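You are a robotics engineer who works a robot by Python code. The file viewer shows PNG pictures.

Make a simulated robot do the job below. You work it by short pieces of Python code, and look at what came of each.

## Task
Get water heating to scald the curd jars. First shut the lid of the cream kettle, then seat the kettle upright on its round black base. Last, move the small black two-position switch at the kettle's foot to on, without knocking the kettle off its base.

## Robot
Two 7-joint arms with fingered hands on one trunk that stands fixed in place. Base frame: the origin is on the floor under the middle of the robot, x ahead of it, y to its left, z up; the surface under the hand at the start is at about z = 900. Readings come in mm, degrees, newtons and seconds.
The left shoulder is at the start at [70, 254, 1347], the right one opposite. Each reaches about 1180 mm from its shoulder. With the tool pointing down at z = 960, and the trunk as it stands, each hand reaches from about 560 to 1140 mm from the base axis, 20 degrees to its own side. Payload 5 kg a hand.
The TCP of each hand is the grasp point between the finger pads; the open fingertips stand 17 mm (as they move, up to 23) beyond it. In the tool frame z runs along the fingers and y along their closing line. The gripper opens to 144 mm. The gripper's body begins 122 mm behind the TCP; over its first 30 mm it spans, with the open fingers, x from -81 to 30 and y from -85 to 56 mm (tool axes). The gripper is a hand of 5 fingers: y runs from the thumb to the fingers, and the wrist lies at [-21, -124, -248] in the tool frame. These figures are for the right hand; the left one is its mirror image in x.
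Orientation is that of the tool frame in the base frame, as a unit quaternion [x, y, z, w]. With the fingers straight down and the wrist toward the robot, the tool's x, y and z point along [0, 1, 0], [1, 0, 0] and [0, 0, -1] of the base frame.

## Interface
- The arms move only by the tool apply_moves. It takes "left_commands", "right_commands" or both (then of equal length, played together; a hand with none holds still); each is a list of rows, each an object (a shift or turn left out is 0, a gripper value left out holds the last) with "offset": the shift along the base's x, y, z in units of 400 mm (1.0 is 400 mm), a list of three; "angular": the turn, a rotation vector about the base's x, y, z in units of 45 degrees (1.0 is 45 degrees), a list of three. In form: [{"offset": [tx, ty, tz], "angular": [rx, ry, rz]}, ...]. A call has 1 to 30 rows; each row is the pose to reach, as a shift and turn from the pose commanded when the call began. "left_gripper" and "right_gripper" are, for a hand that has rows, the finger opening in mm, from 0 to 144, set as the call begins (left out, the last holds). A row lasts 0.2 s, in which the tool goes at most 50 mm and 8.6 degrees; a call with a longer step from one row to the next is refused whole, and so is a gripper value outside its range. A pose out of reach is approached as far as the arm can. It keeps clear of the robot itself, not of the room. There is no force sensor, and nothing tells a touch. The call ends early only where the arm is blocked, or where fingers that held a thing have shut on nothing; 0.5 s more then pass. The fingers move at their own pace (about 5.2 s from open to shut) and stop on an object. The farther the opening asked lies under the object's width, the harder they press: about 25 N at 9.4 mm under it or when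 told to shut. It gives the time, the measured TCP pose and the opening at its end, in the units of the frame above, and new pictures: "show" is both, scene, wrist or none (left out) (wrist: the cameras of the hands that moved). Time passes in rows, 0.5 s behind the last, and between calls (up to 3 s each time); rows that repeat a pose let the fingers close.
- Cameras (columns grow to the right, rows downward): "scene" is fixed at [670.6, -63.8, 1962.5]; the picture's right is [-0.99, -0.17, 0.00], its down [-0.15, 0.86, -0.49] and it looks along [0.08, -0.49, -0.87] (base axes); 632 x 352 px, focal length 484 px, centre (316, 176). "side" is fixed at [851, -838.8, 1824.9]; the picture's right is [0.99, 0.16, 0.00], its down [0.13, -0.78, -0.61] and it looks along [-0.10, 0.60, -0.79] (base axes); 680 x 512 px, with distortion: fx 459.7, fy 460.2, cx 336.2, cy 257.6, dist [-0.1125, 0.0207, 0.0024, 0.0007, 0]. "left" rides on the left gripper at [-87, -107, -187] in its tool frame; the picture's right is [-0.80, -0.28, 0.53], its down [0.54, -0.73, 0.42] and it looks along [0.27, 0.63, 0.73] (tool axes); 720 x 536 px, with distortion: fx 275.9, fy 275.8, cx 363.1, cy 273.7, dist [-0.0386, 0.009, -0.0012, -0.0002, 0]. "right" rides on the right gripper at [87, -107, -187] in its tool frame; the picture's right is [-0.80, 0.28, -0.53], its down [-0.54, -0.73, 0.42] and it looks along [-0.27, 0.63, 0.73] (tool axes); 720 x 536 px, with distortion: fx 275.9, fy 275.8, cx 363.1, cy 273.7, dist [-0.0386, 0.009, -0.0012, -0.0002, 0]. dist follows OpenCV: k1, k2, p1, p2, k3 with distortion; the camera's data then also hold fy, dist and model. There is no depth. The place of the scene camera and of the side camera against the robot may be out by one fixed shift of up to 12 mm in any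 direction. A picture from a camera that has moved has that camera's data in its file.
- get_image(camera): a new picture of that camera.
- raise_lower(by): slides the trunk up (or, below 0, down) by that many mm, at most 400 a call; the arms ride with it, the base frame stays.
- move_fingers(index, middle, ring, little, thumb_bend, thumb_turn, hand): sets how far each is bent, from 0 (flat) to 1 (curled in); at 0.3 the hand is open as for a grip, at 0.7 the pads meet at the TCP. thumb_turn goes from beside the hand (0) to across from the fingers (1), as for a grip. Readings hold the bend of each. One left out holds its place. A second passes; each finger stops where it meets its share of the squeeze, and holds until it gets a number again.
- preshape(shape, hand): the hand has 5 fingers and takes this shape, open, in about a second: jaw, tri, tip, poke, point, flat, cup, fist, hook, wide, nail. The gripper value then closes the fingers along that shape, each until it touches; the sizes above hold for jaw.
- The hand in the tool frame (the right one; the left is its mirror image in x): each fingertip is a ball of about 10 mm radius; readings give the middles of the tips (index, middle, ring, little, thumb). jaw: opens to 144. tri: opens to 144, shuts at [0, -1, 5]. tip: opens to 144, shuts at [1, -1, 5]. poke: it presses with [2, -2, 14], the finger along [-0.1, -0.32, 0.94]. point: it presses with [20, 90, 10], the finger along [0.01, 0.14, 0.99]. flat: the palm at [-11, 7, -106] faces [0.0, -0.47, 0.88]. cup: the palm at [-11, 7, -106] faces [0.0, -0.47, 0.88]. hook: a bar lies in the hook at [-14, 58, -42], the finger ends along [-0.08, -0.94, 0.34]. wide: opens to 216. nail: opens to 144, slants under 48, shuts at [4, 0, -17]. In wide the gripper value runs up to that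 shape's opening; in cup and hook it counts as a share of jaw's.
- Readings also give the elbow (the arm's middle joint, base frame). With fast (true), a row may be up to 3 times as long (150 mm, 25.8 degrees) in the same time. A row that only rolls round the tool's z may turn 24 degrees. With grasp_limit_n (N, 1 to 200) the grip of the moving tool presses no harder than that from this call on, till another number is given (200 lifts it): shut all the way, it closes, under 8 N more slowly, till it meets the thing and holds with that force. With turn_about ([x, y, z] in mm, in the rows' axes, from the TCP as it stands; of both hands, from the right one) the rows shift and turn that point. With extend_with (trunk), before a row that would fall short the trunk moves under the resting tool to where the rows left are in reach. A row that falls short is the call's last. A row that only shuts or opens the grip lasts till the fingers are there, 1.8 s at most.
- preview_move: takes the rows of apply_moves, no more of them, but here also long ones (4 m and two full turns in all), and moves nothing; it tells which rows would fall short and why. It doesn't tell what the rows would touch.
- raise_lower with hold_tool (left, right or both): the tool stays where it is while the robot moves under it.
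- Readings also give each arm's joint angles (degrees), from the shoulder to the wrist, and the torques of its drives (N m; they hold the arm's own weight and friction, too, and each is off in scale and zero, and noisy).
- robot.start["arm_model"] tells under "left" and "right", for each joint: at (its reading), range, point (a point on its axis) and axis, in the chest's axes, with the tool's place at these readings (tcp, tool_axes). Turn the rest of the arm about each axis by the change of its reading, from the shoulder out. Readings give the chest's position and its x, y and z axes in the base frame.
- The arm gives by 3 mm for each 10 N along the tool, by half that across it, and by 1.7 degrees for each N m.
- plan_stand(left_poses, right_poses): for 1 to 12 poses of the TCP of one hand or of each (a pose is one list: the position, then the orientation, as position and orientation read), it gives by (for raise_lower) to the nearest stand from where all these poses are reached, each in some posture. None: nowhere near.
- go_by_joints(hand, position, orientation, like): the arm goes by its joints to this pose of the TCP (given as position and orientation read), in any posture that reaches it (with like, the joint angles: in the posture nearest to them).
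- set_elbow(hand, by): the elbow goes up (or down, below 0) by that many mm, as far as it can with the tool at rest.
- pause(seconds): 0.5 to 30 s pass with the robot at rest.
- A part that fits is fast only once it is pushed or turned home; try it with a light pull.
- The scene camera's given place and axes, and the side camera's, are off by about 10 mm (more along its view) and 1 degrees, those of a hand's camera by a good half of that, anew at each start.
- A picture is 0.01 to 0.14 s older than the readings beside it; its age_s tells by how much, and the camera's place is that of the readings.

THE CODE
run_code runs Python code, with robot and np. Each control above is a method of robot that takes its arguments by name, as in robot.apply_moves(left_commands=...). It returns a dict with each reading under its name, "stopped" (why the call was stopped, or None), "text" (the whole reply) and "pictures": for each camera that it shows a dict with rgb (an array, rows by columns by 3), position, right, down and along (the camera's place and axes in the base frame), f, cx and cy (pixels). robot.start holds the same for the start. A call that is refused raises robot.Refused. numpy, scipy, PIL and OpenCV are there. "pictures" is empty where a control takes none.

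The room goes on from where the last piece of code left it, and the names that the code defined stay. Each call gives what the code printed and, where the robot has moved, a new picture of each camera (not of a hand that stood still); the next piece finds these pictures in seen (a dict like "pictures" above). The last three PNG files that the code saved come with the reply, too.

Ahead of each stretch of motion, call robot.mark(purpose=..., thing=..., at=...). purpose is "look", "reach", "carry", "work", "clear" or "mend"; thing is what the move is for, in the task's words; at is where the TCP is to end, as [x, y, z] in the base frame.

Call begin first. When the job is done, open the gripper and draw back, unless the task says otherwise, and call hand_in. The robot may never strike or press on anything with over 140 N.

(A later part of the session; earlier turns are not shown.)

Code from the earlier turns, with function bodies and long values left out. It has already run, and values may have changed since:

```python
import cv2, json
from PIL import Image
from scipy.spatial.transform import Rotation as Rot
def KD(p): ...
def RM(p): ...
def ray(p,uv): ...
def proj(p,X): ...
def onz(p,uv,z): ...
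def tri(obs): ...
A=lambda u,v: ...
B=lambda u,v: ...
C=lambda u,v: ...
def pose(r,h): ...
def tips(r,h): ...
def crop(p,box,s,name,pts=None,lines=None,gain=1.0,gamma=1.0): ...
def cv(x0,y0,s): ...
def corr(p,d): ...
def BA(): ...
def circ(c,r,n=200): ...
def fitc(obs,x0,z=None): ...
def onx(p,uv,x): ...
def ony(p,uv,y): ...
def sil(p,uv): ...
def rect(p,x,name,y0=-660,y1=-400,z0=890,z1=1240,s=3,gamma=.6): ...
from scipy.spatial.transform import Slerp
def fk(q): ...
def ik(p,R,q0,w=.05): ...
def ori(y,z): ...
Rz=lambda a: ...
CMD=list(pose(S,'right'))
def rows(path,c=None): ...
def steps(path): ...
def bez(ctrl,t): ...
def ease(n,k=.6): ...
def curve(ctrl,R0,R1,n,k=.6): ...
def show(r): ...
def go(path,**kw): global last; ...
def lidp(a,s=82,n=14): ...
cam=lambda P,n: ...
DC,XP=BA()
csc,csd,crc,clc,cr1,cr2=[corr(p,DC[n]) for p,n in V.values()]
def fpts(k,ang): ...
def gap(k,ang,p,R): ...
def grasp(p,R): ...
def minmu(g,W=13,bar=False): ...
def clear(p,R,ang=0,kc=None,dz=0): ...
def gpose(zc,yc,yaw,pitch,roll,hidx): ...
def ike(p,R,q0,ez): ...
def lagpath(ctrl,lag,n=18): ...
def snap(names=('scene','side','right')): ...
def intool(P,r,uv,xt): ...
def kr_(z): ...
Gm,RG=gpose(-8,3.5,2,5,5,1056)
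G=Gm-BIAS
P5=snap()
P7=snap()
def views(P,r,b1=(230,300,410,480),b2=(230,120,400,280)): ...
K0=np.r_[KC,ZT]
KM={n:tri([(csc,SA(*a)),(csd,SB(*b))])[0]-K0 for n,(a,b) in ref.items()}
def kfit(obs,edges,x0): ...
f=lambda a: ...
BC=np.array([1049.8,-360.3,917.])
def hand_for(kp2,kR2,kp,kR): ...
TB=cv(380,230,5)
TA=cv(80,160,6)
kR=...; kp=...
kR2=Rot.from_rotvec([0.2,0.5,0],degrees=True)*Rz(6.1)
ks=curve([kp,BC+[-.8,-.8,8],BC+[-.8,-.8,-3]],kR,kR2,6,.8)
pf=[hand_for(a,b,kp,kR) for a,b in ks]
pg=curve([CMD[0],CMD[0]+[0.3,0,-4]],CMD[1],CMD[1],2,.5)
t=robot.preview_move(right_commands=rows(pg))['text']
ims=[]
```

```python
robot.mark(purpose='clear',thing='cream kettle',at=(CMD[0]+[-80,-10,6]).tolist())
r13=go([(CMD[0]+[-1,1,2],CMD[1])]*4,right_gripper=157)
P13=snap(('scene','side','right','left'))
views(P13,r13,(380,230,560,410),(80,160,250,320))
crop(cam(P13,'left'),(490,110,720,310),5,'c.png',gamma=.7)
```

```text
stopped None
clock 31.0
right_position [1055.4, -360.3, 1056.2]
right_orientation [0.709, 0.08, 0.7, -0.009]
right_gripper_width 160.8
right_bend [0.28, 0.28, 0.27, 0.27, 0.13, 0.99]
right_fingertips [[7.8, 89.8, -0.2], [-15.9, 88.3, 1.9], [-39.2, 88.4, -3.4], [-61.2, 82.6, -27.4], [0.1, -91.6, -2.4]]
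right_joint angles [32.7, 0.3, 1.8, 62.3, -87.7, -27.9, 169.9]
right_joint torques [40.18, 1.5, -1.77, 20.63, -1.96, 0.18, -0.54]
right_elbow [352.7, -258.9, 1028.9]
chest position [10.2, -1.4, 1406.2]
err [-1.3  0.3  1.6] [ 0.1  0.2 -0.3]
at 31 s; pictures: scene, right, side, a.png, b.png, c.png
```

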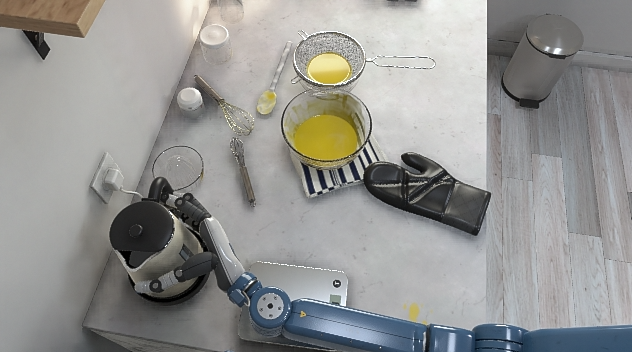

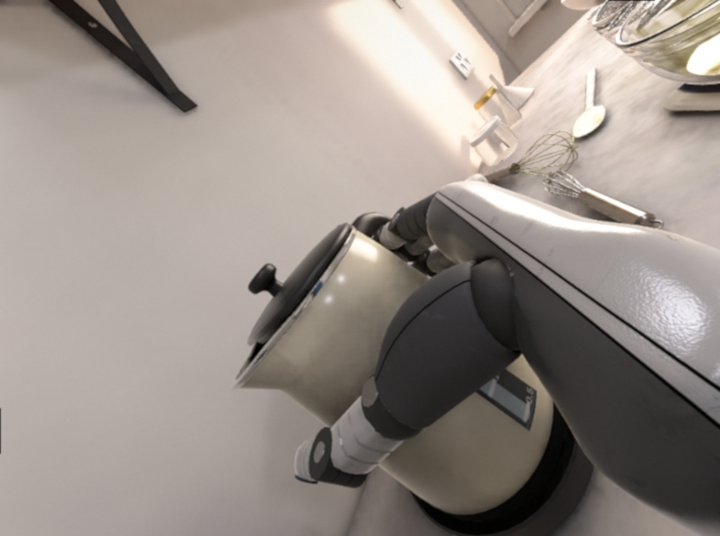

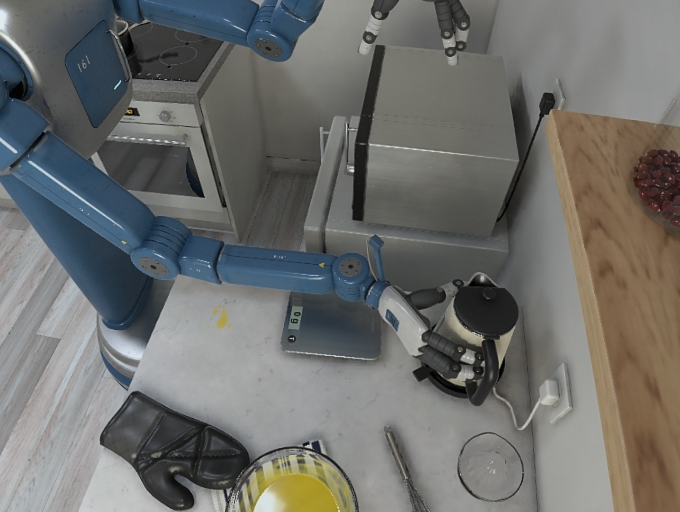

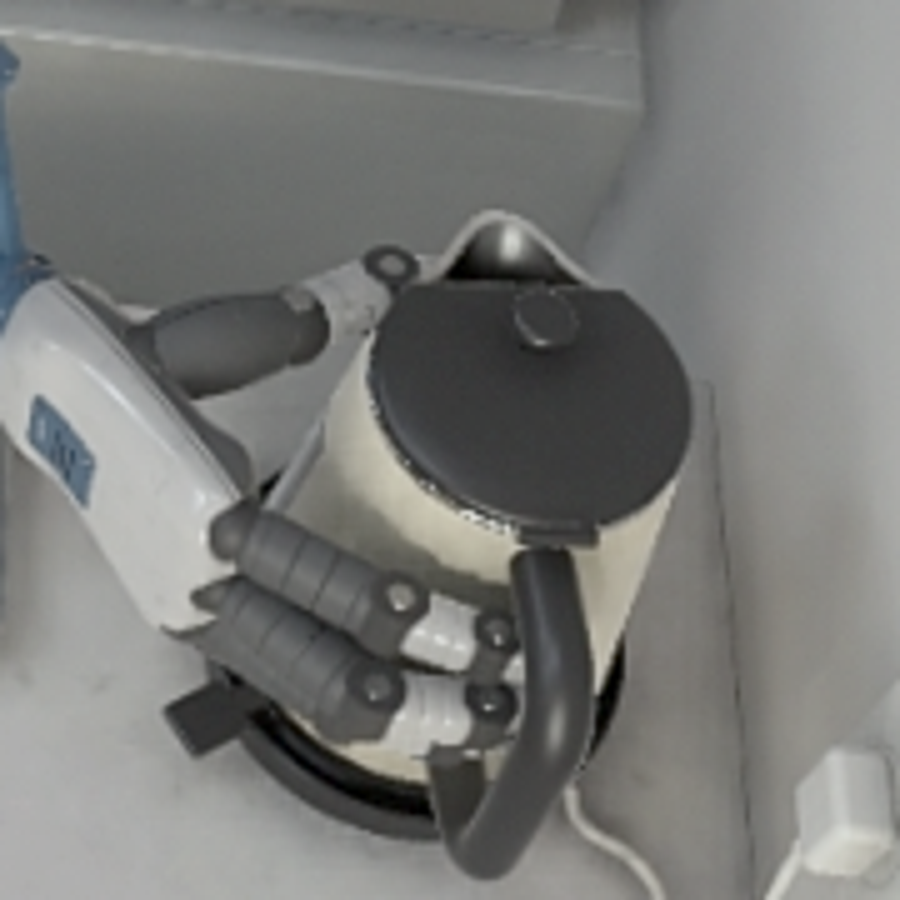

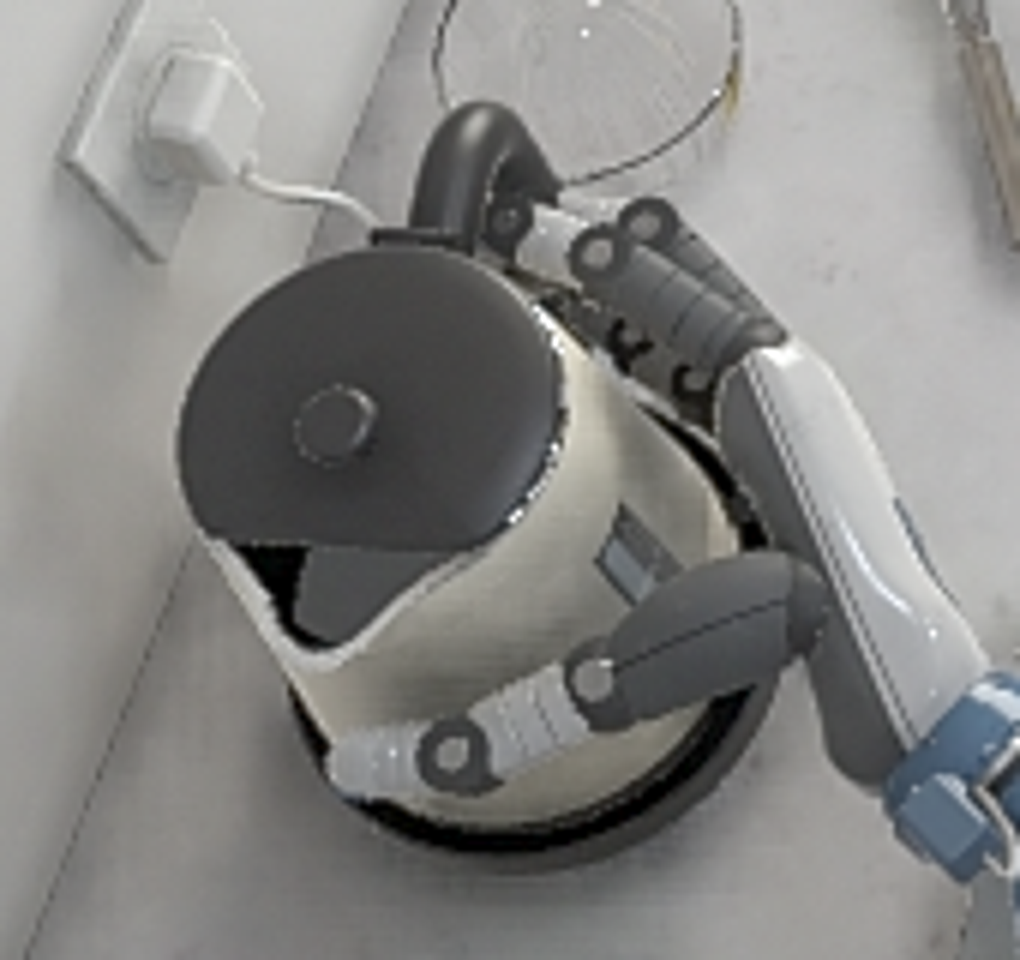

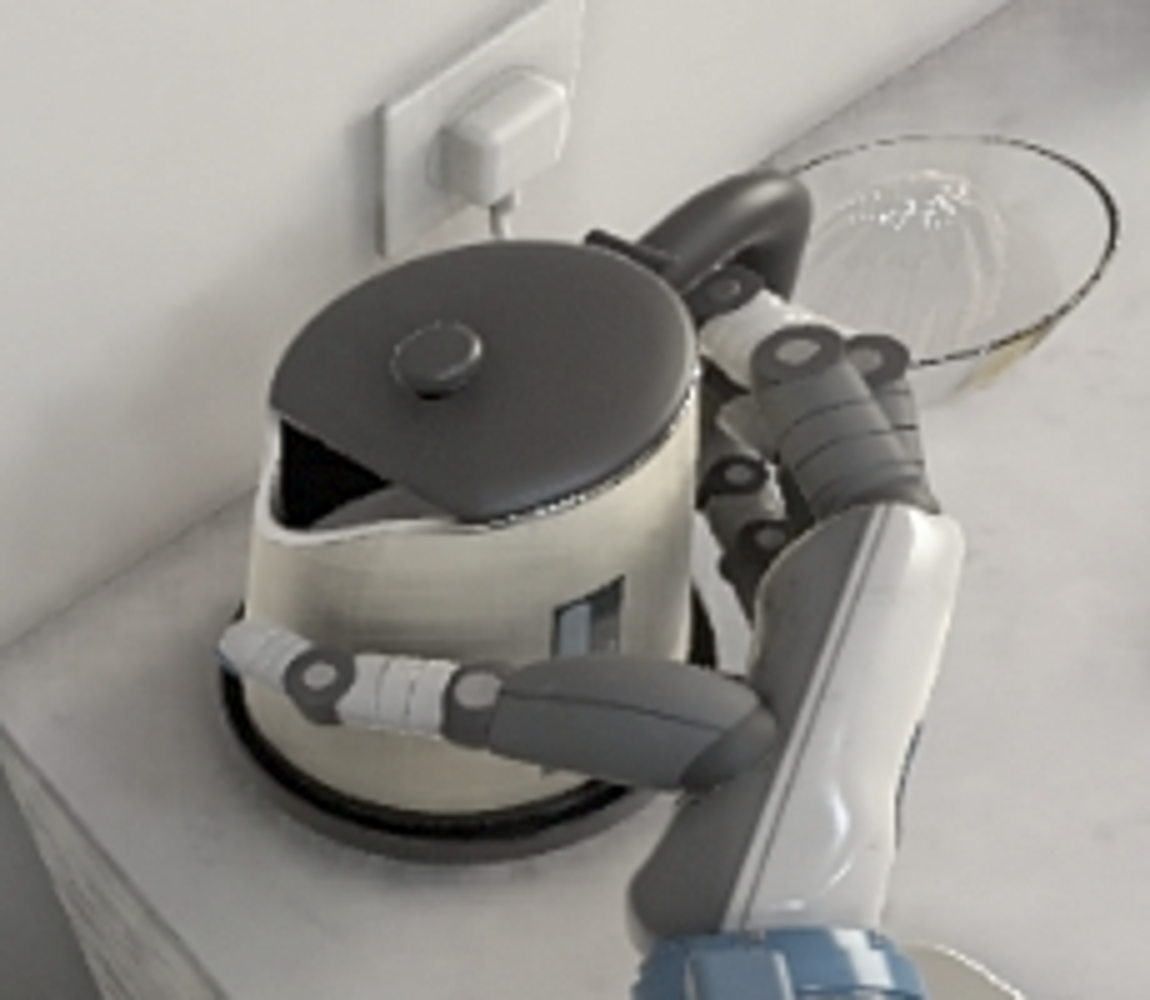

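```python
kp,kR=kfit([(csc,'knob',TA(333,425)),(csc,'spout',TA(306,664)),(csc,'hinge',TA(412,237)),(csd,'knob',TB(545,319)),(csd,'spout',TB(494,211)),(csd,'hinge',TB(558,535)),(csd,'pb',TB(194,757)),(csd,'pl',TB(163,709))],
 [(csc,[TA(505,832)])],np.r_[BC,0,0,6])
SW=kp+kR.apply(XP['switch']-K0);print(SW)
RP=Rz(25)*Rot.from_euler('y',68,degrees=True)*ori([0,-1,0],[1,0,0])
p0,R0=CMD;bk=-Rz(7.5).apply([1,0,0])
PS=np.array([925,-438,1015.])
ph=[(p0+bk*d,R0) for d in(4,13,27,43)]
s=Slerp([0,1],Rot.concatenate([R0,RP]));n=12
tt=np.arange(1,n+1)/n
ph+=[(bez([ph[-1][0],ph[-1][0]+bk*50,PS+[-10,0,30],PS],1-(1-t)**1.4),s(min(1,e))) for t,e in zip(tt,ease(n,.8))]
q=np.array(r13['right_joint angles'])
for (p,R),st in zip(ph,steps(ph)):
    q,e=ik(p-[0,0,60],R,q);print(p,st,clear(p,R,-4,kp[:2],15),q,fk(q)[2][3]+[0,0,60])
print(robot.preview_move(right_commands=rows(ph+[(SW,RP)]))['text'])
```

```text
kettle [1050.2 -359.5  917.9    0.1    0.     6.7] res [-0.   0.1  1.  -0.1  0.2  0.2 -0.  -0.3  0.9  0.   0.2  0.2  0.2  0.  -0.1 -0.2  0.1]
[ 960.9 -423.3  939.3]
[1052.8 -361.2 1054.6] [4. 0.] [  2.7 243.2 989.1] [ 33.4   0.    2.9  60.2 -89.9 -26.8 171.5] [ 356.3 -255.2 1035.9]
[1043.8 -362.3 1054.6] [9. 0.] [  6.4 237.  989.1] [ 32.2  -0.    3.   61.8 -89.9 -26.7 171.5] [ 348.4 -255.1 1029.9]
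[1029.9 -364.2 1054.6] [14.  0.] [ 11.5 227.3 989.1] [ 30.2  -0.4   3.9  65.1 -88.2 -26.  168.7] [ 334.9 -252.  1020.3]
[1014.1 -366.3 1054.6] [16.  0.] [ 17.4 216.3 989.1] [ 27.9  -0.9   4.8  68.7 -85.9 -25.4 165.5] [ 319.6 -248.6 1010.3]
[ 997.1 -370.6 1054.2] [17.5  2.2] [ 23.8 202.3 992.4] [ 25.5  -1.    5.4  73.7 -76.4 -25.  154.3] [ 302.6 -248.7 1000. ]
[ 981.3 -378.2 1053. ] [17.6  4.1] [ 30.3 186.2 996.7] [ 23.3   2.2   2.6  78.9 -61.2 -28.8 140.6] [ 286.5 -272.5  991.7]
[ 967.  -387.6 1051. ] [17.2  5.6] [ 37.8 170.  998.8] [ 21.8   6.8  -1.2  83.8 -46.9 -35.1 128.8] [ 274.9 -308.1  989. ]
[ 954.5 -397.7 1048.3] [16.3  6.8] [  46.2  155.1 1001.4] [ 21.5  11.4  -4.   87.7 -35.  -42.4 118.7] [ 270.  -343.3  992.7]
[ 944.2 -407.6 1044.9] [14.7  7.5] [  54.9  142.6 1004.2] [ 22.1  15.3  -5.9  90.5 -25.3 -50.  109.8] [ 272.3 -373.1 1001.5]
[ 936.  -416.6 1040.9] [12.8  7.9] [  63.2  133.2 1007. ] [ 23.8  18.3  -7.3  91.8 -17.6 -57.6 102. ] [ 281.3 -395.8 1013.6]
[ 930.1 -424.3 1036.4] [10.7  7.9] [  70.4  125.4 1006.8] [ 26.2  20.4  -8.3  91.6 -11.8 -64.7  95.1] [ 295.4 -411.4 1027.6]
[ 926.2 -430.2 1031.6] [8.6 7.5] [  75.9  119.6 1004.2] [ 29.2  21.7  -9.4  90.1  -7.6 -71.1  89.3] [ 312.6 -420.8 1042.6]
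[ 924.2 -434.3 1026.7] [6.7 6.8] [  79.5  116.2 1001.2] [ 32.2  22.3 -10.6  87.7  -4.8 -76.4  84.5] [ 330.6 -425.2 1057.3]
[ 923.7 -436.8 1021.9] [5.4 5.6] [ 81.2 115.1 998.1] [ 35.   22.5 -11.8  85.   -3.1 -80.3  80.7] [ 347.  -426.1 1070.6]
[ 924.2 -437.8 1017.7] [4.4 4.1] [ 81.5 115.3 995. ] [ 37.2  22.5 -12.8  82.4  -2.1 -82.9  78.1] [ 359.8 -425.  1081. ]
[ 925. -438. 1015.] [2.8 2.2] [ 81.1 116.1 992.9] [ 38.4  22.3 -13.4  80.8  -1.8 -84.1  76.8] [ 367.  -423.7 1086.9]
every row is in reach
right fingertips at the last pose, as now bent (base frame): [[1004.0, -500.0, 944.0], [984.0, -508.0, 933.0], [963.0, -519.0, 929.0], [934.0, -526.0, 944.0], [920.0, -340.0, 942.0]]
at 31 s; pictures: scene, side
```

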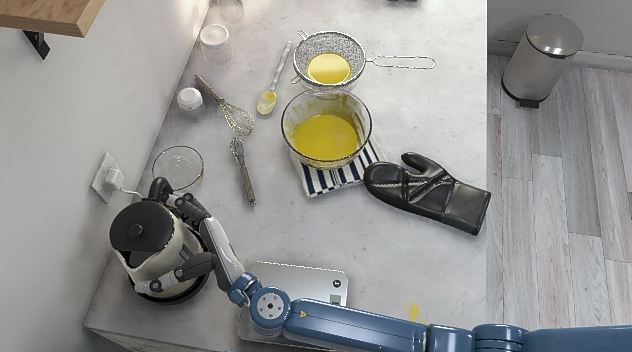

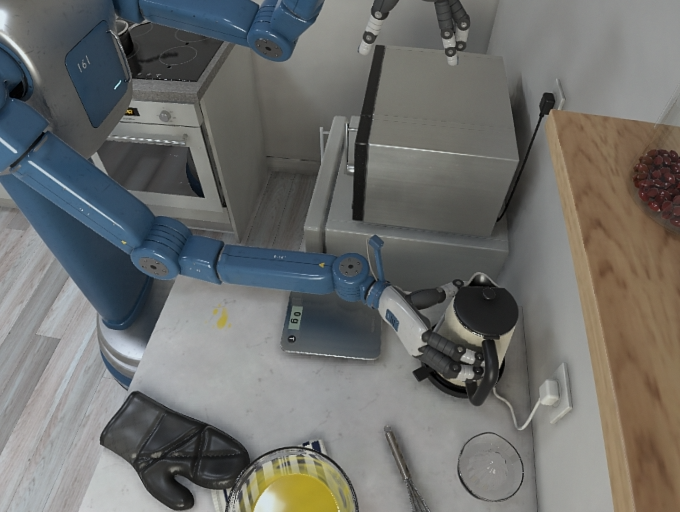

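```python
robot.mark(purpose='reach',thing="switch at the kettle's foot",at=PS.tolist())
r14=go(ph)
P14=snap(('scene','side','right','left'))
if not r14['stopped']:
    r15=robot.preshape(shape='poke',hand='right');show(r15)
P15=snap(('scene','side','right','left'))
def around(P,X,names,w=40,s=6,pts=None):
    ims=[]
    for n in names:
        c=cam(P,n);u,v=proj(c,X)[0].round().astype(int);print(n,u-w,v-w)
        ims.append(np.array(crop(c,(u-w,v-w,u+w,v+w),s,None,pts,gamma=.6)))
    return np.hstack(ims)
Image.fromarray(np.vstack([around(P14,SW,('scene','side'),pts=[SW]),around(P14,SW,('right','left'),pts=[SW])])).save('a.png')
Image.fromarray(np.vstack([around(P15,SW,('scene','side'),pts=[SW]),around(P15,SW,('right','left'),pts=[SW])])).save('b.png')
Image.fromarray(P15['left']['rgb']).save('c.png')
print(tips(r15,'right'))
```

```text
stopped None
clock 35.4
right_position [924.2, -437.4, 1015.8]
right_orientation [0.959, 0.212, 0.186, -0.042]
right_gripper_width 156.7
right_bend [0.28, 0.28, 0.27, 0.24, 0.37, 0.97]
right_fingertips [[7.9, 87.9, 1.0], [-15.9, 88.3, 1.9], [-39.2, 88.4, -3.4], [-60.6, 86.4, -31.1], [-0.1, -88.6, -1.5]]
right_joint angles [38.2, 24.2, -15.2, 83.3, 0.0, -85.6, 78.7]
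right_joint torques [38.59, 10.0, 7.72, 15.5, -1.9, 1.58, -0.24]
right_elbow [366.2, -437.1, 1089.7]
chest position [10.3, -1.4, 1404.6]
err [-0.8  0.6  0.8] [ 0.1  0.1 -0.1]
stopped None
clock 37.0
right_position [924.7, -437.9, 1017.4]
right_orientation [0.958, 0.212, 0.186, -0.041]
right_gripper_width 0.4
right_bend [0.7, 0.9, 0.93, 0.92, 1.0, 0.95]
right_fingertips [[2.9, 4.5, 4.7], [-12.6, -5.1, -59.3], [-35.3, -10.5, -72.9], [-55.6, -11.8, -78.0], [15.2, 1.1, -55.1]]
right_joint angles [38.2, 24.2, -15.2, 83.4, -0.1, -85.7, 78.7]
right_joint torques [38.01, 10.8, 7.71, 15.18, -1.76, 1.71, -0.12]
right_elbow [366.2, -437.1, 1089.7]
chest position [10.3, -1.3, 1404.6]
err [-0.3  0.1  2.4] [-0.  0. -0.]
scene 174 199
side 381 333
right 265 309
left 609 209
scene 174 199
side 381 333
right 267 308
left 609 209
[[ 930.6 -440.1 1014.1]
 [ 891.8 -447.6 1067.7]
 [ 865.9 -453.7 1071.8]
 [ 846.5 -461.3 1068.9]
 [ 919.2 -441.6 1074.2]]
at 37 s; pictures: scene, right, side, a.png, b.png, c.png
```

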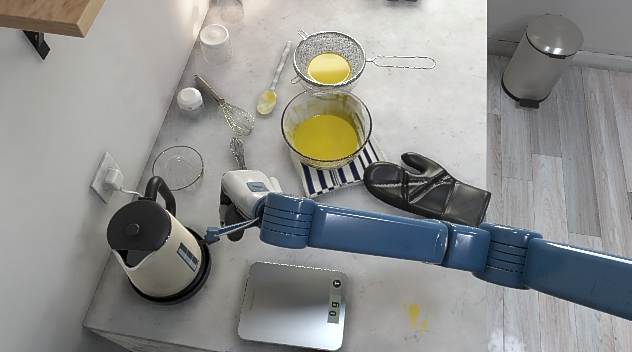

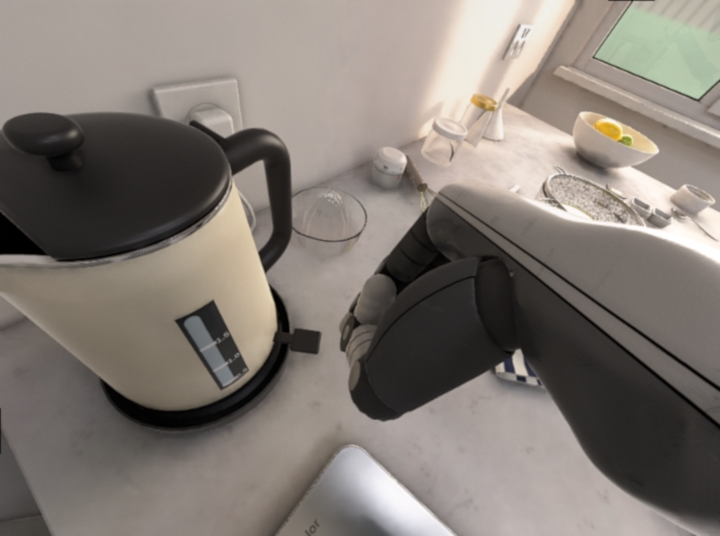

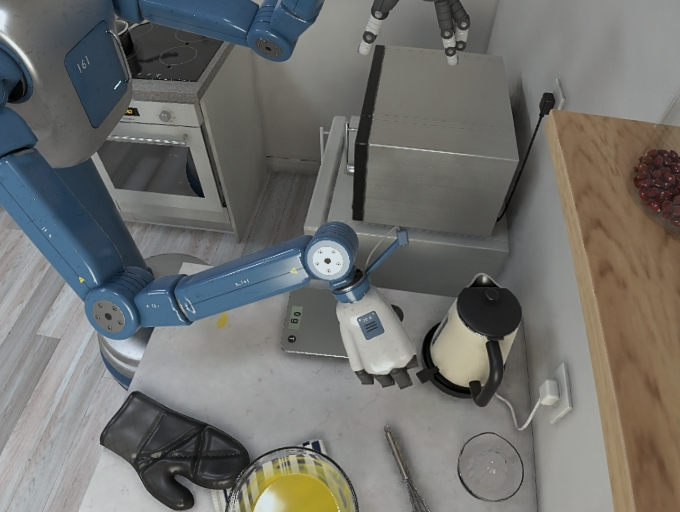

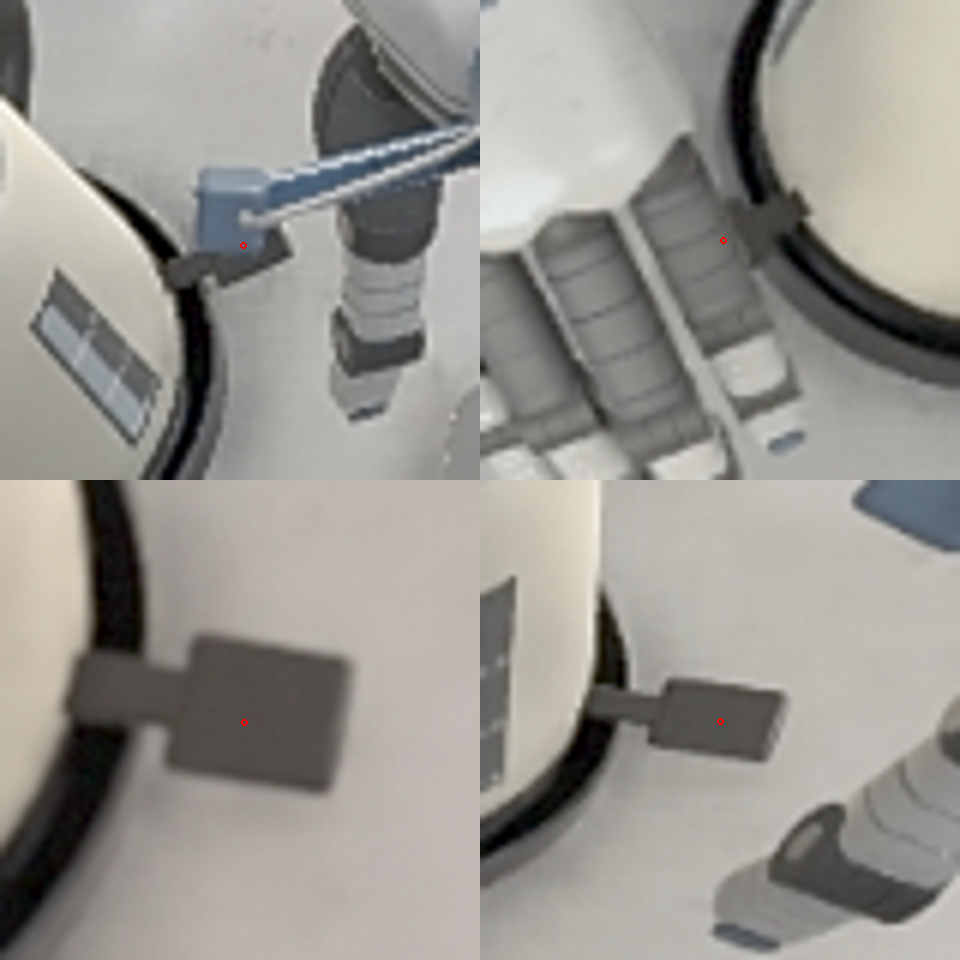

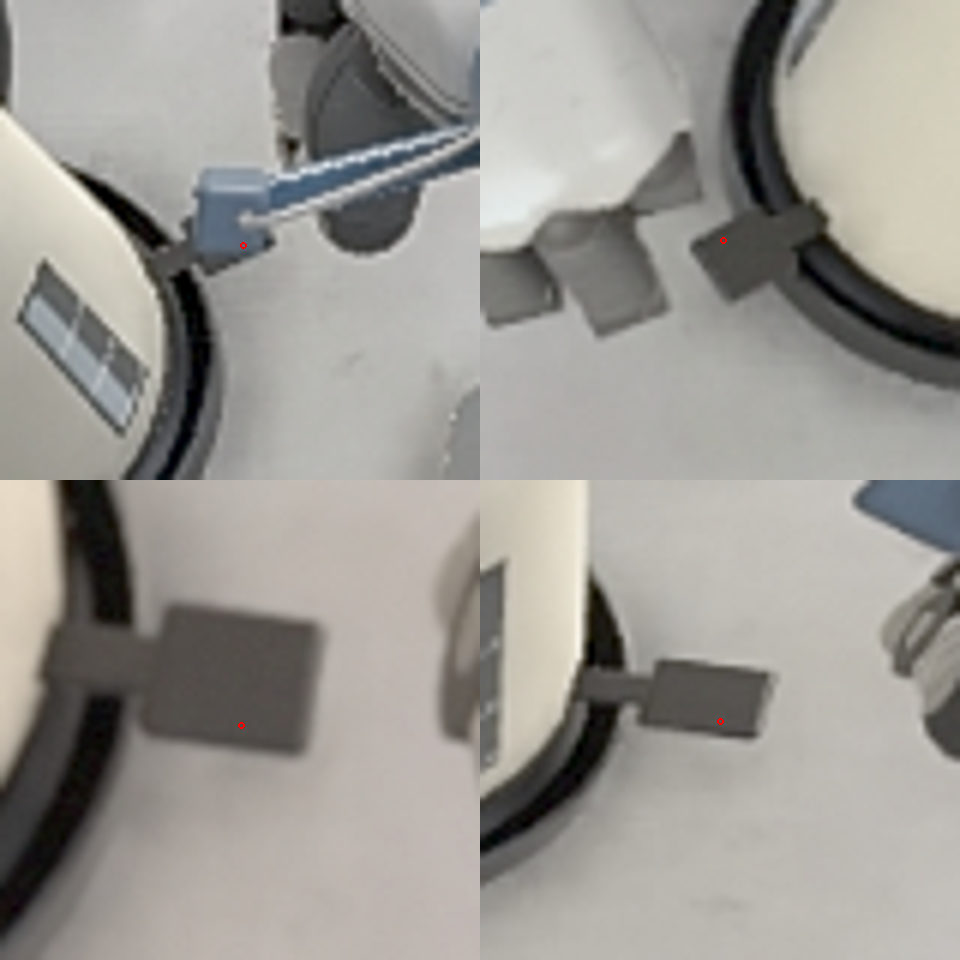

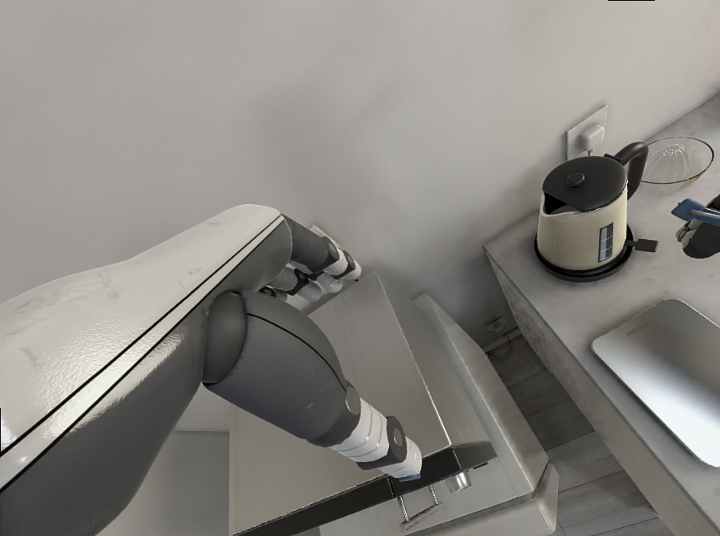

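```python
P16=snap(('scene','side','right','left'))
def strip(Ps,n,box,s,name,**k): Image.fromarray(np.hstack([np.array(crop(cam(P,n),box,s,None,gamma=.6,**k)) for P in Ps])).save(name)
strip((P14,P15,P16),'left',(520,130,680,300),3.5,'a.png')
strip((P14,P16),'right',(0,90,400,450),2,'b.png')
strip((P14,P15,P16),'side',(400,260,540,420),4,'c.png')
```

```text
at 37 s; pictures: a.png, b.png, c.png
```

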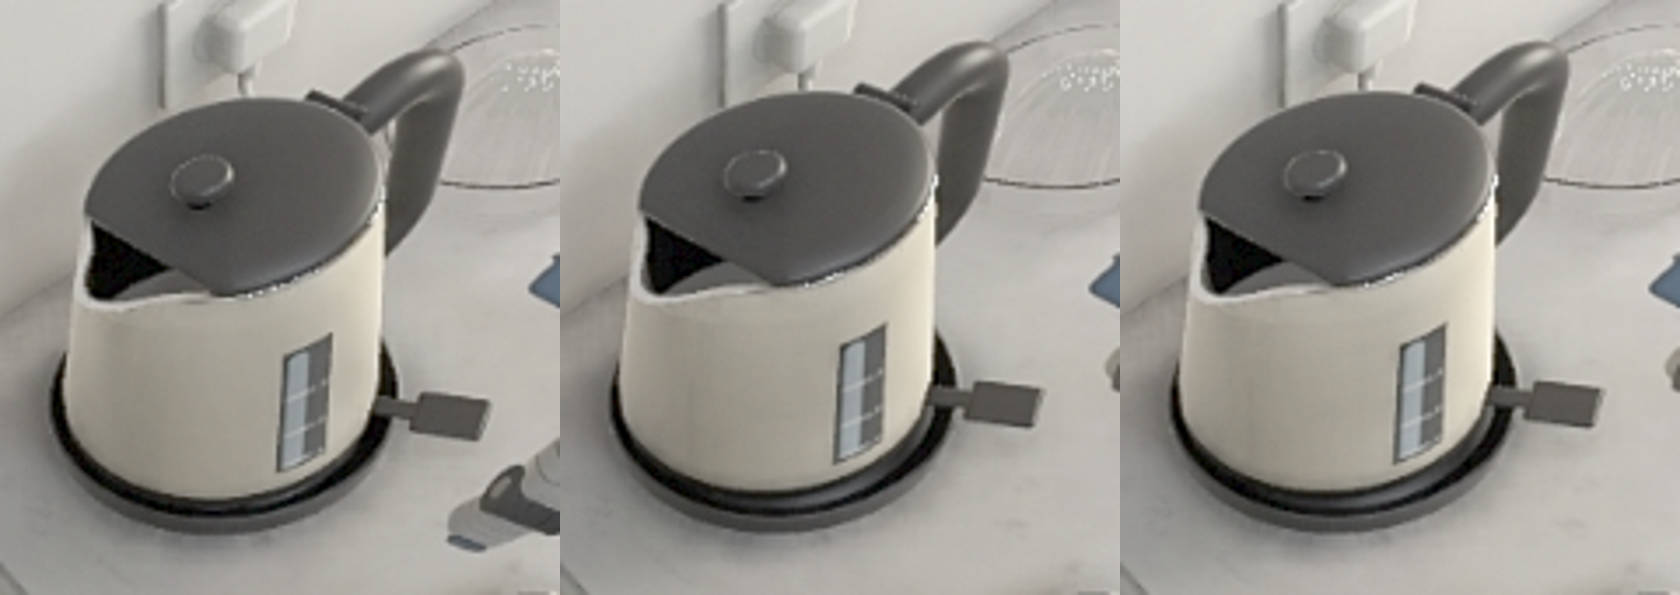

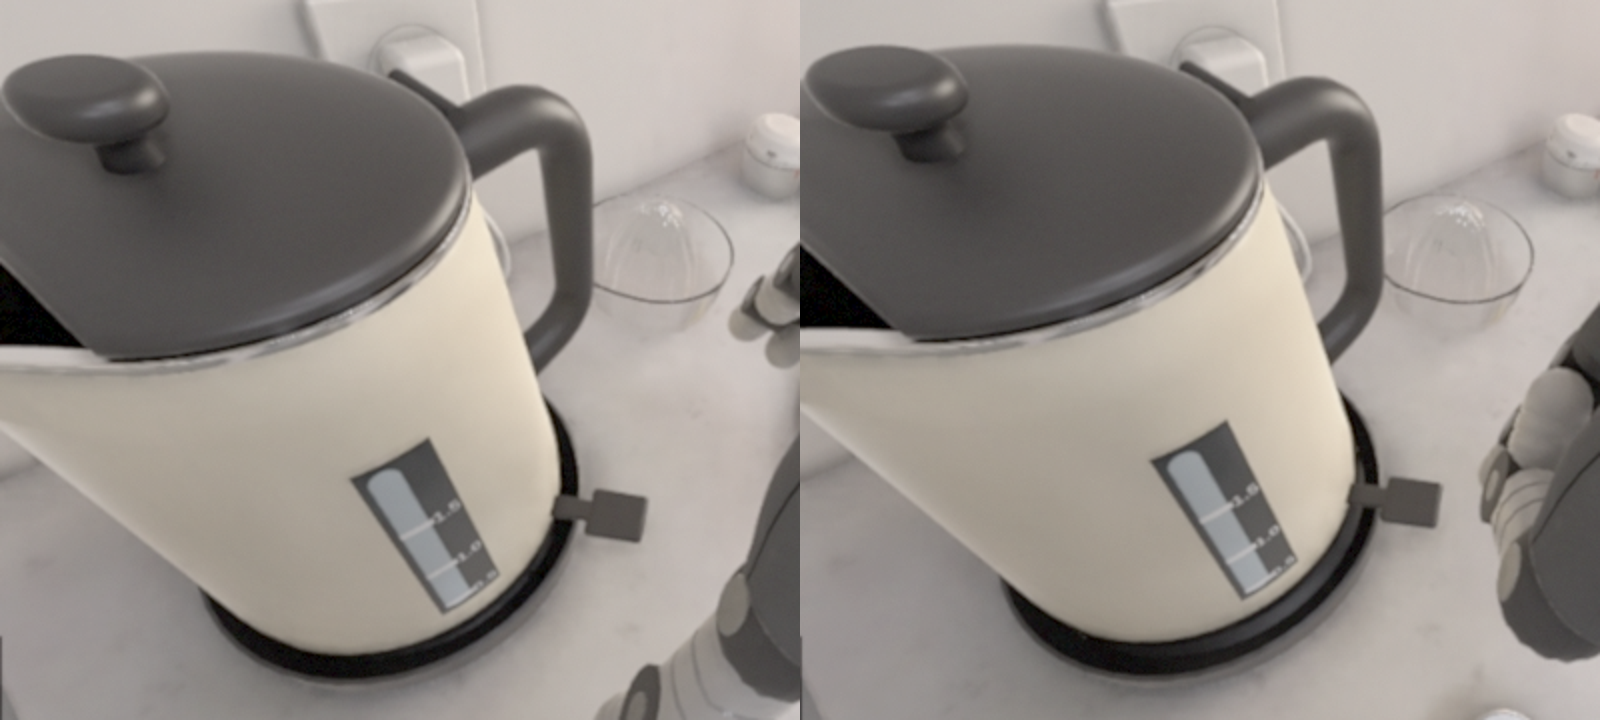

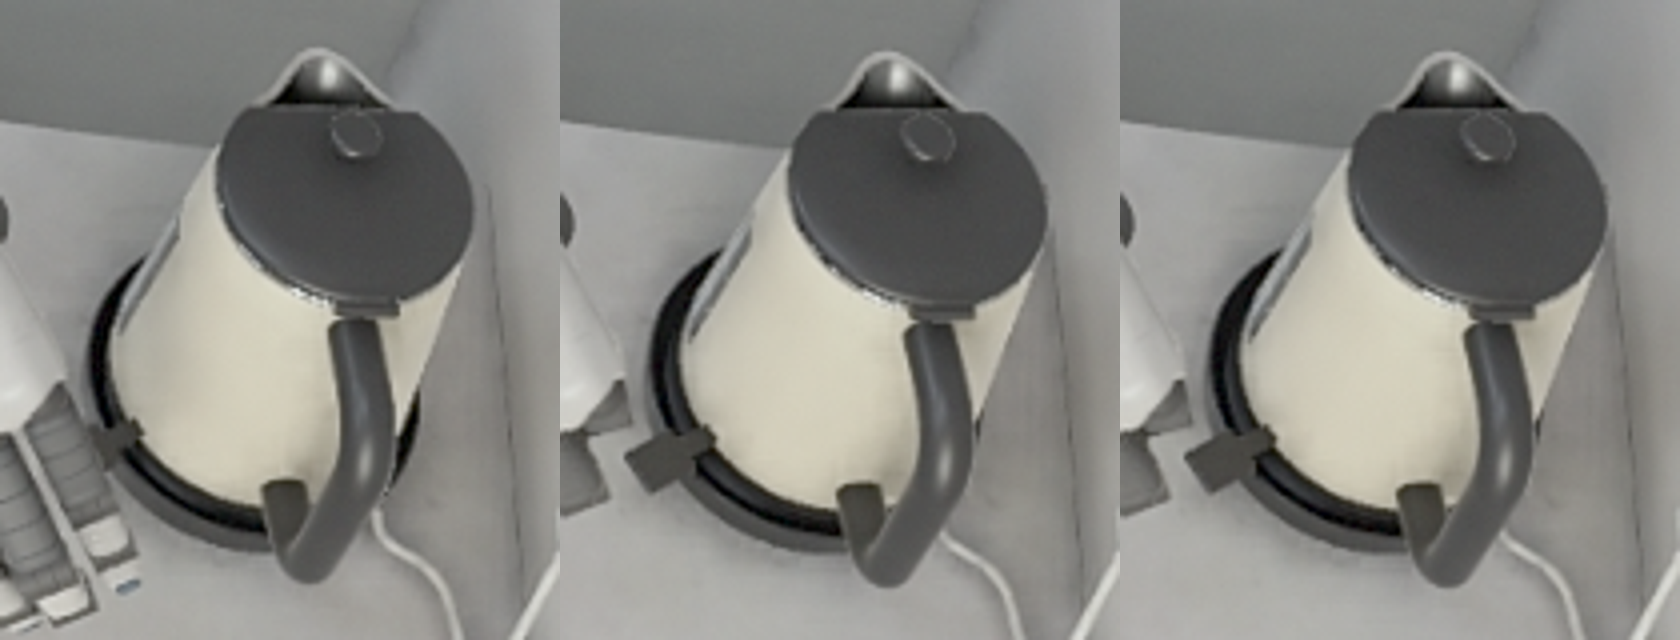

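```python
def gray(p):return cv2.cvtColor(p['rgb'],cv2.COLOR_RGB2GRAY)
def track(Pa,Pb,n,uv,w=9):
    a,b=gray(Pa[n]),gray(Pb[n]);s=4
    a=cv2.resize(a,None,fx=s,fy=s,interpolation=cv2.INTER_CUBIC);b=cv2.resize(b,None,fx=s,fy=s,interpolation=cv2.INTER_CUBIC)
    u,v=((np.array(uv)+.5)*s).round().astype(int);W=w*s;M=12*s
    m=cv2.matchTemplate(b[v-W-M:v+W+M,u-W-M:u+W+M],a[v-W:v+W,u-W:u+W],cv2.TM_CCOEFF_NORMED);_,mx,_,loc=cv2.minMaxLoc(m)
    return (np.array(loc)-M)/s,mx
KM['sw']=XP['switch']-K0;KM['hb']=np.array([0,-79,44.]);KM['g0']=np.array([-76,0,52.]);KM['g1']=np.array([-68,0,138.])
def refit(Pa,Pb,kp,kR,L):
    obs=[]
    for n,f,w in L:
        c=cam(Pa,n);uv=proj(c,kp+kR.apply(KM[f]))[0];d,m=track(Pa,Pb,n,uv,w);print(n,f,d,round(m,2))
        if m>.8:obs.append((c,f,uv+d))
    return kfit(obs,[],np.r_[kp,kR.as_rotvec(degrees=True)])
TL_=[(n,f,7) for n in('scene','side','left') for f in('knob','spout','hinge')]
kp14,kR14=refit(P13,P14,kp,kR,TL_)
TL2=TL_+[('left','sw',9),('side','hb',6),('left','g0',7),('left','g1',8),('scene','g0',5),('scene','g1',6)]
kp16,kR16=refit(P14,P16,kp,kR,TL2)
print(kp)
```

```text
scene knob [0. 0.] 0.98
scene spout [0. 0.] 0.99
scene hinge [0. 0.] 1.0
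side knob [0. 0.] 0.97
side spout [0. 0.] 0.99
side hinge [0. 0.] 0.99
left knob [0.2 0. ] 0.98
left spout [0.2 0. ] 0.99
left hinge [0.2 0. ] 0.99
kettle [1050.1 -359.6  918.     0.1    0.     6.7] res [ 0.1 -0.1  0.1 -0.1  0.1 -0.1 -0.1  0.  -0.1  0.  -0.1  0.  -0.1 -0.  -0.1 -0.  -0.1 -0. ]
scene knob [-2.8 -1. ] 0.94
scene spout [-2.2 -0.8] 0.96
scene hinge [-3.5 -1. ] 0.93
side knob [3.2 1. ] 0.87
side spout [2.2 0.8] 0.99
side hinge [4.  0.8] 0.98
left knob [-2. -2.] 0.95
left spout [-1.  -1.8] 0.98
left hinge [-3.2 -2.2] 0.98
left sw [-2.  -3.5] 0.98
side hb [3.8 1. ] 0.99
left g0 [-1.  -3.5] 0.98
left g1 [-1.8 -2.8] 0.98
scene g0 [-2.5 -1.8] 0.97
scene g1 [-2.5 -1.5] 0.97
kettle [1056.5 -361.1  917.9   -0.1   -0.1    7.8] res [-0.   0.1  0.2 -0.2  0.1  0.  -0.1 -0.2  0.   0.1  0.1  0.1 -0.1  0.  -0.1  0.   0.1 -0.1  0.2 -0.   0.2  0.1 -0.3  0.5  0.1 -0.2  0.  -0.  -0.1
 -0.1]
[1050.2 -359.5  917.9]
at 37 s; pictures: none, as the robot has not moved
```

```python
kp,kR=kp16.copy(),Rz(7.8);kp[2]=917.3
G2=kp+kR.apply(G-K0);RG2=kR*RG
fw=Rz(9.8).apply([1,0,0])
PA2=G2-150*fw+[0,0,3]
pi=curve([CMD[0],CMD[0]+[-15,10,30],PA2],CMD[1],RG2,12,.7)
t=robot.preview_move(right_commands=rows(pi+curve([PA2,G2],RG2,RG2,5)))['text'];print(G2,steps(pi).max(0),t)
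if t.startswith('every'):
    robot.mark(purpose='mend',thing='cream kettle',at=G2.tolist())
    r17=go(pi)
    if not r17['stopped']:
        r18=robot.preshape(shape='wide',hand='right');show(r18)
        P18=snap(('scene','side','right','left'))
        refit(P16,P18,kp16,kR16,TL_)
```

```text
[1065.8 -358.3 1054.7] [8.  7.2] every row is in reach
right fingertips at the last pose, as now bent (base frame): [[1070.0, -361.0, 1059.0], [1005.0, -364.0, 1048.0], [988.0, -363.0, 1026.0], [982.0, -363.0, 1007.0], [1011.0, -365.0, 1076.0]]
stopped None
clock 39.9
right_position [917.3, -382.2, 1058.5]
right_orientation [0.733, 0.096, 0.673, -0.027]
right_gripper_width 0.4
right_bend [0.71, 0.93, 0.95, 0.96, 1.0, 1.0]
right_fingertips [[4.0, 0.1, 3.6], [-13.1, -5.3, -67.1], [-36.1, -11.2, -77.9], [-53.6, -12.0, -88.0], [8.4, -5.4, -57.8]]
right_joint angles [14.4, 11.0, -5.2, 92.3, -54.0, -36.3, 144.9]
right_joint torques [28.78, 6.14, 3.07, 19.14, -1.93, 1.46, -0.39]
right_elbow [219.4, -338.6, 968.8]
chest position [8.4, -0.9, 1406.7]
err [-0.7  1.6  0.8] [-0.2  0.3 -0. ]
stopped None
clock 40.8
right_position [917.2, -382.7, 1058.7]
right_orientation [0.732, 0.096, 0.674, -0.026]
right_gripper_width 203.0
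right_bend [0.14, 0.17, 0.15, 0.09, 0.01, 1.0]
right_fingertips [[6.3, 117.0, -22.6], [-16.2, 114.3, -22.3], [-38.8, 113.9, -25.5], [-66.8, 102.4, -43.9], [0.1, -114.1, -16.1]]
right_joint angles [14.4, 10.9, -5.2, 92.3, -54.3, -36.3, 144.9]
right_joint torques [28.77, 7.01, 2.59, 18.98, -2.18, 1.37, -0.72]
right_elbow [219.9, -339.9, 968.4]
chest position [8.5, -1.1, 1406.7]
err [-0.8  1.1  1. ] [-0.3  0.1 -0.1]
scene knob [0. 0.] 1.0
scene spout [0. 0.] 1.0
scene hinge [0. 0.] 1.0
side knob [0. 0.] 0.99
side spout [0. 0.] 1.0
side hinge [0. 0.] 1.0
left knob [0. 0.] 0.97
left spout [0.  0.2] 0.99
left hinge [-0.2  0. ] 0.99
kettle [1056.8 -361.   917.8   -0.1   -0.1    7.9] res [ 0.   0.1  0.   0.  -0.1  0.  -0.   0.  -0.   0.   0.1 -0.  -0.   0.1  0.  -0.2  0.1  0. ]
at 41 s; pictures: scene, right, side
```

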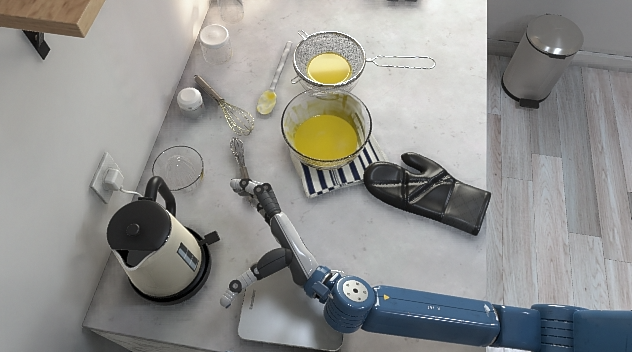

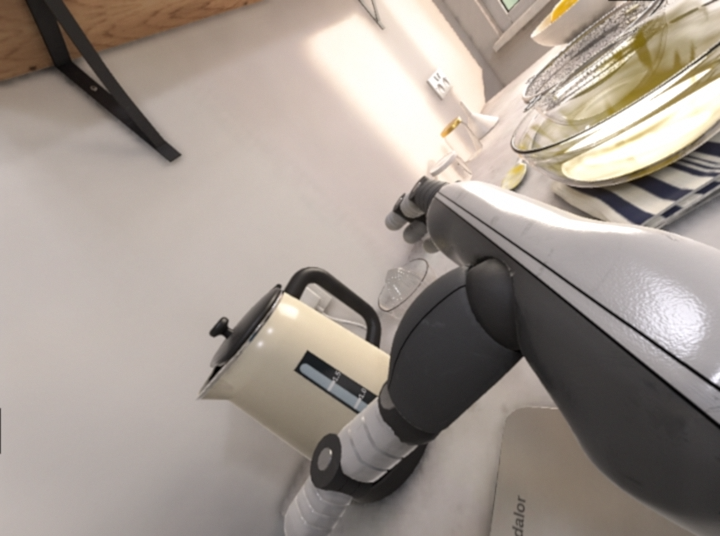

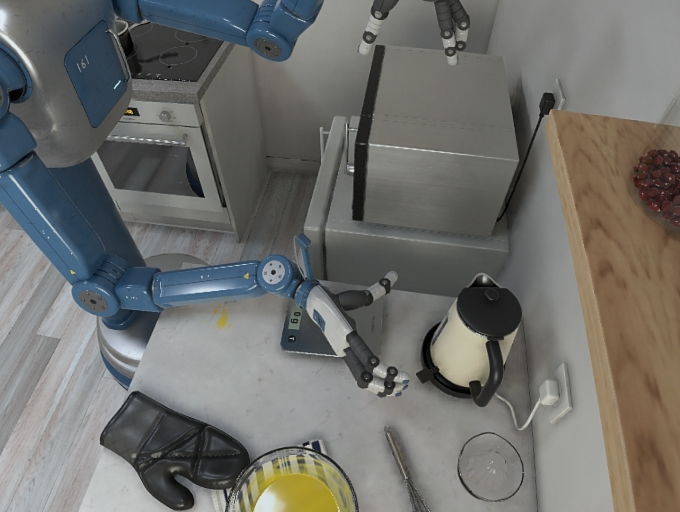

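```python
G2=G2+[-1,-.7,0]
robot.mark(purpose='mend',thing='cream kettle',at=G2.tolist())
r19=go(curve([CMD[0],G2-75*fw,G2],RG2,RG2,15,.7),right_gripper=160)
P19=snap(('scene','side','right','left'))
k19,R19=refit(P16,P19,kp16,kR16,TL_)
views(P19,r19,(380,230,560,410),(80,160,250,320))
Image.fromarray(np.hstack([P7['right']['rgb'][170:536,200:620],P19['right']['rgb'][170:536,200:620]])).save('c.png')
```

```text
stopped None
clock 44.9
right_position [1064.2, -358.6, 1054.5]
right_orientation [0.732, 0.096, 0.674, -0.027]
right_gripper_width 157.8
right_bend [0.27, 0.27, 0.26, 0.24, 0.19, 0.97]
right_fingertips [[8.2, 90.9, 0.6], [-15.9, 90.2, 0.9], [-38.8, 90.4, -4.7], [-61.3, 86.6, -31.7], [0.1, -91.8, -2.5]]
right_joint angles [33.6, 6.2, -7.0, 63.3, -69.3, -31.3, 159.9]
right_joint torques [40.21, 2.83, 0.73, 19.38, -2.1, 0.57, -0.47]
right_elbow [358.6, -300.8, 1037.2]
chest position [9.4, -2.1, 1406.8]
err [-0.6  0.4 -0.2] [-0.2  0.1 -0. ]
scene knob [0. 0.] 0.99
scene spout [0. 0.] 1.0
scene hinge [0. 0.] 1.0
side knob [0. 0.] 0.95
side spout [0. 0.] 1.0
side hinge [0. 0.] 0.99
left knob [0. 0.] 0.96
left spout [-0.2  0. ] 0.99
left hinge [0.  0.2] 0.99
kettle [1056.7 -360.7  917.8   -0.    -0.1    7.8] res [ 0.   0.  -0.1  0.   0.   0.1 -0.   0.   0.1 -0.  -0.1  0.  -0.   0.   0.2 -0.  -0.  -0.1]
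at 45 s; pictures: scene, right, side, a.png, b.png, c.png
```

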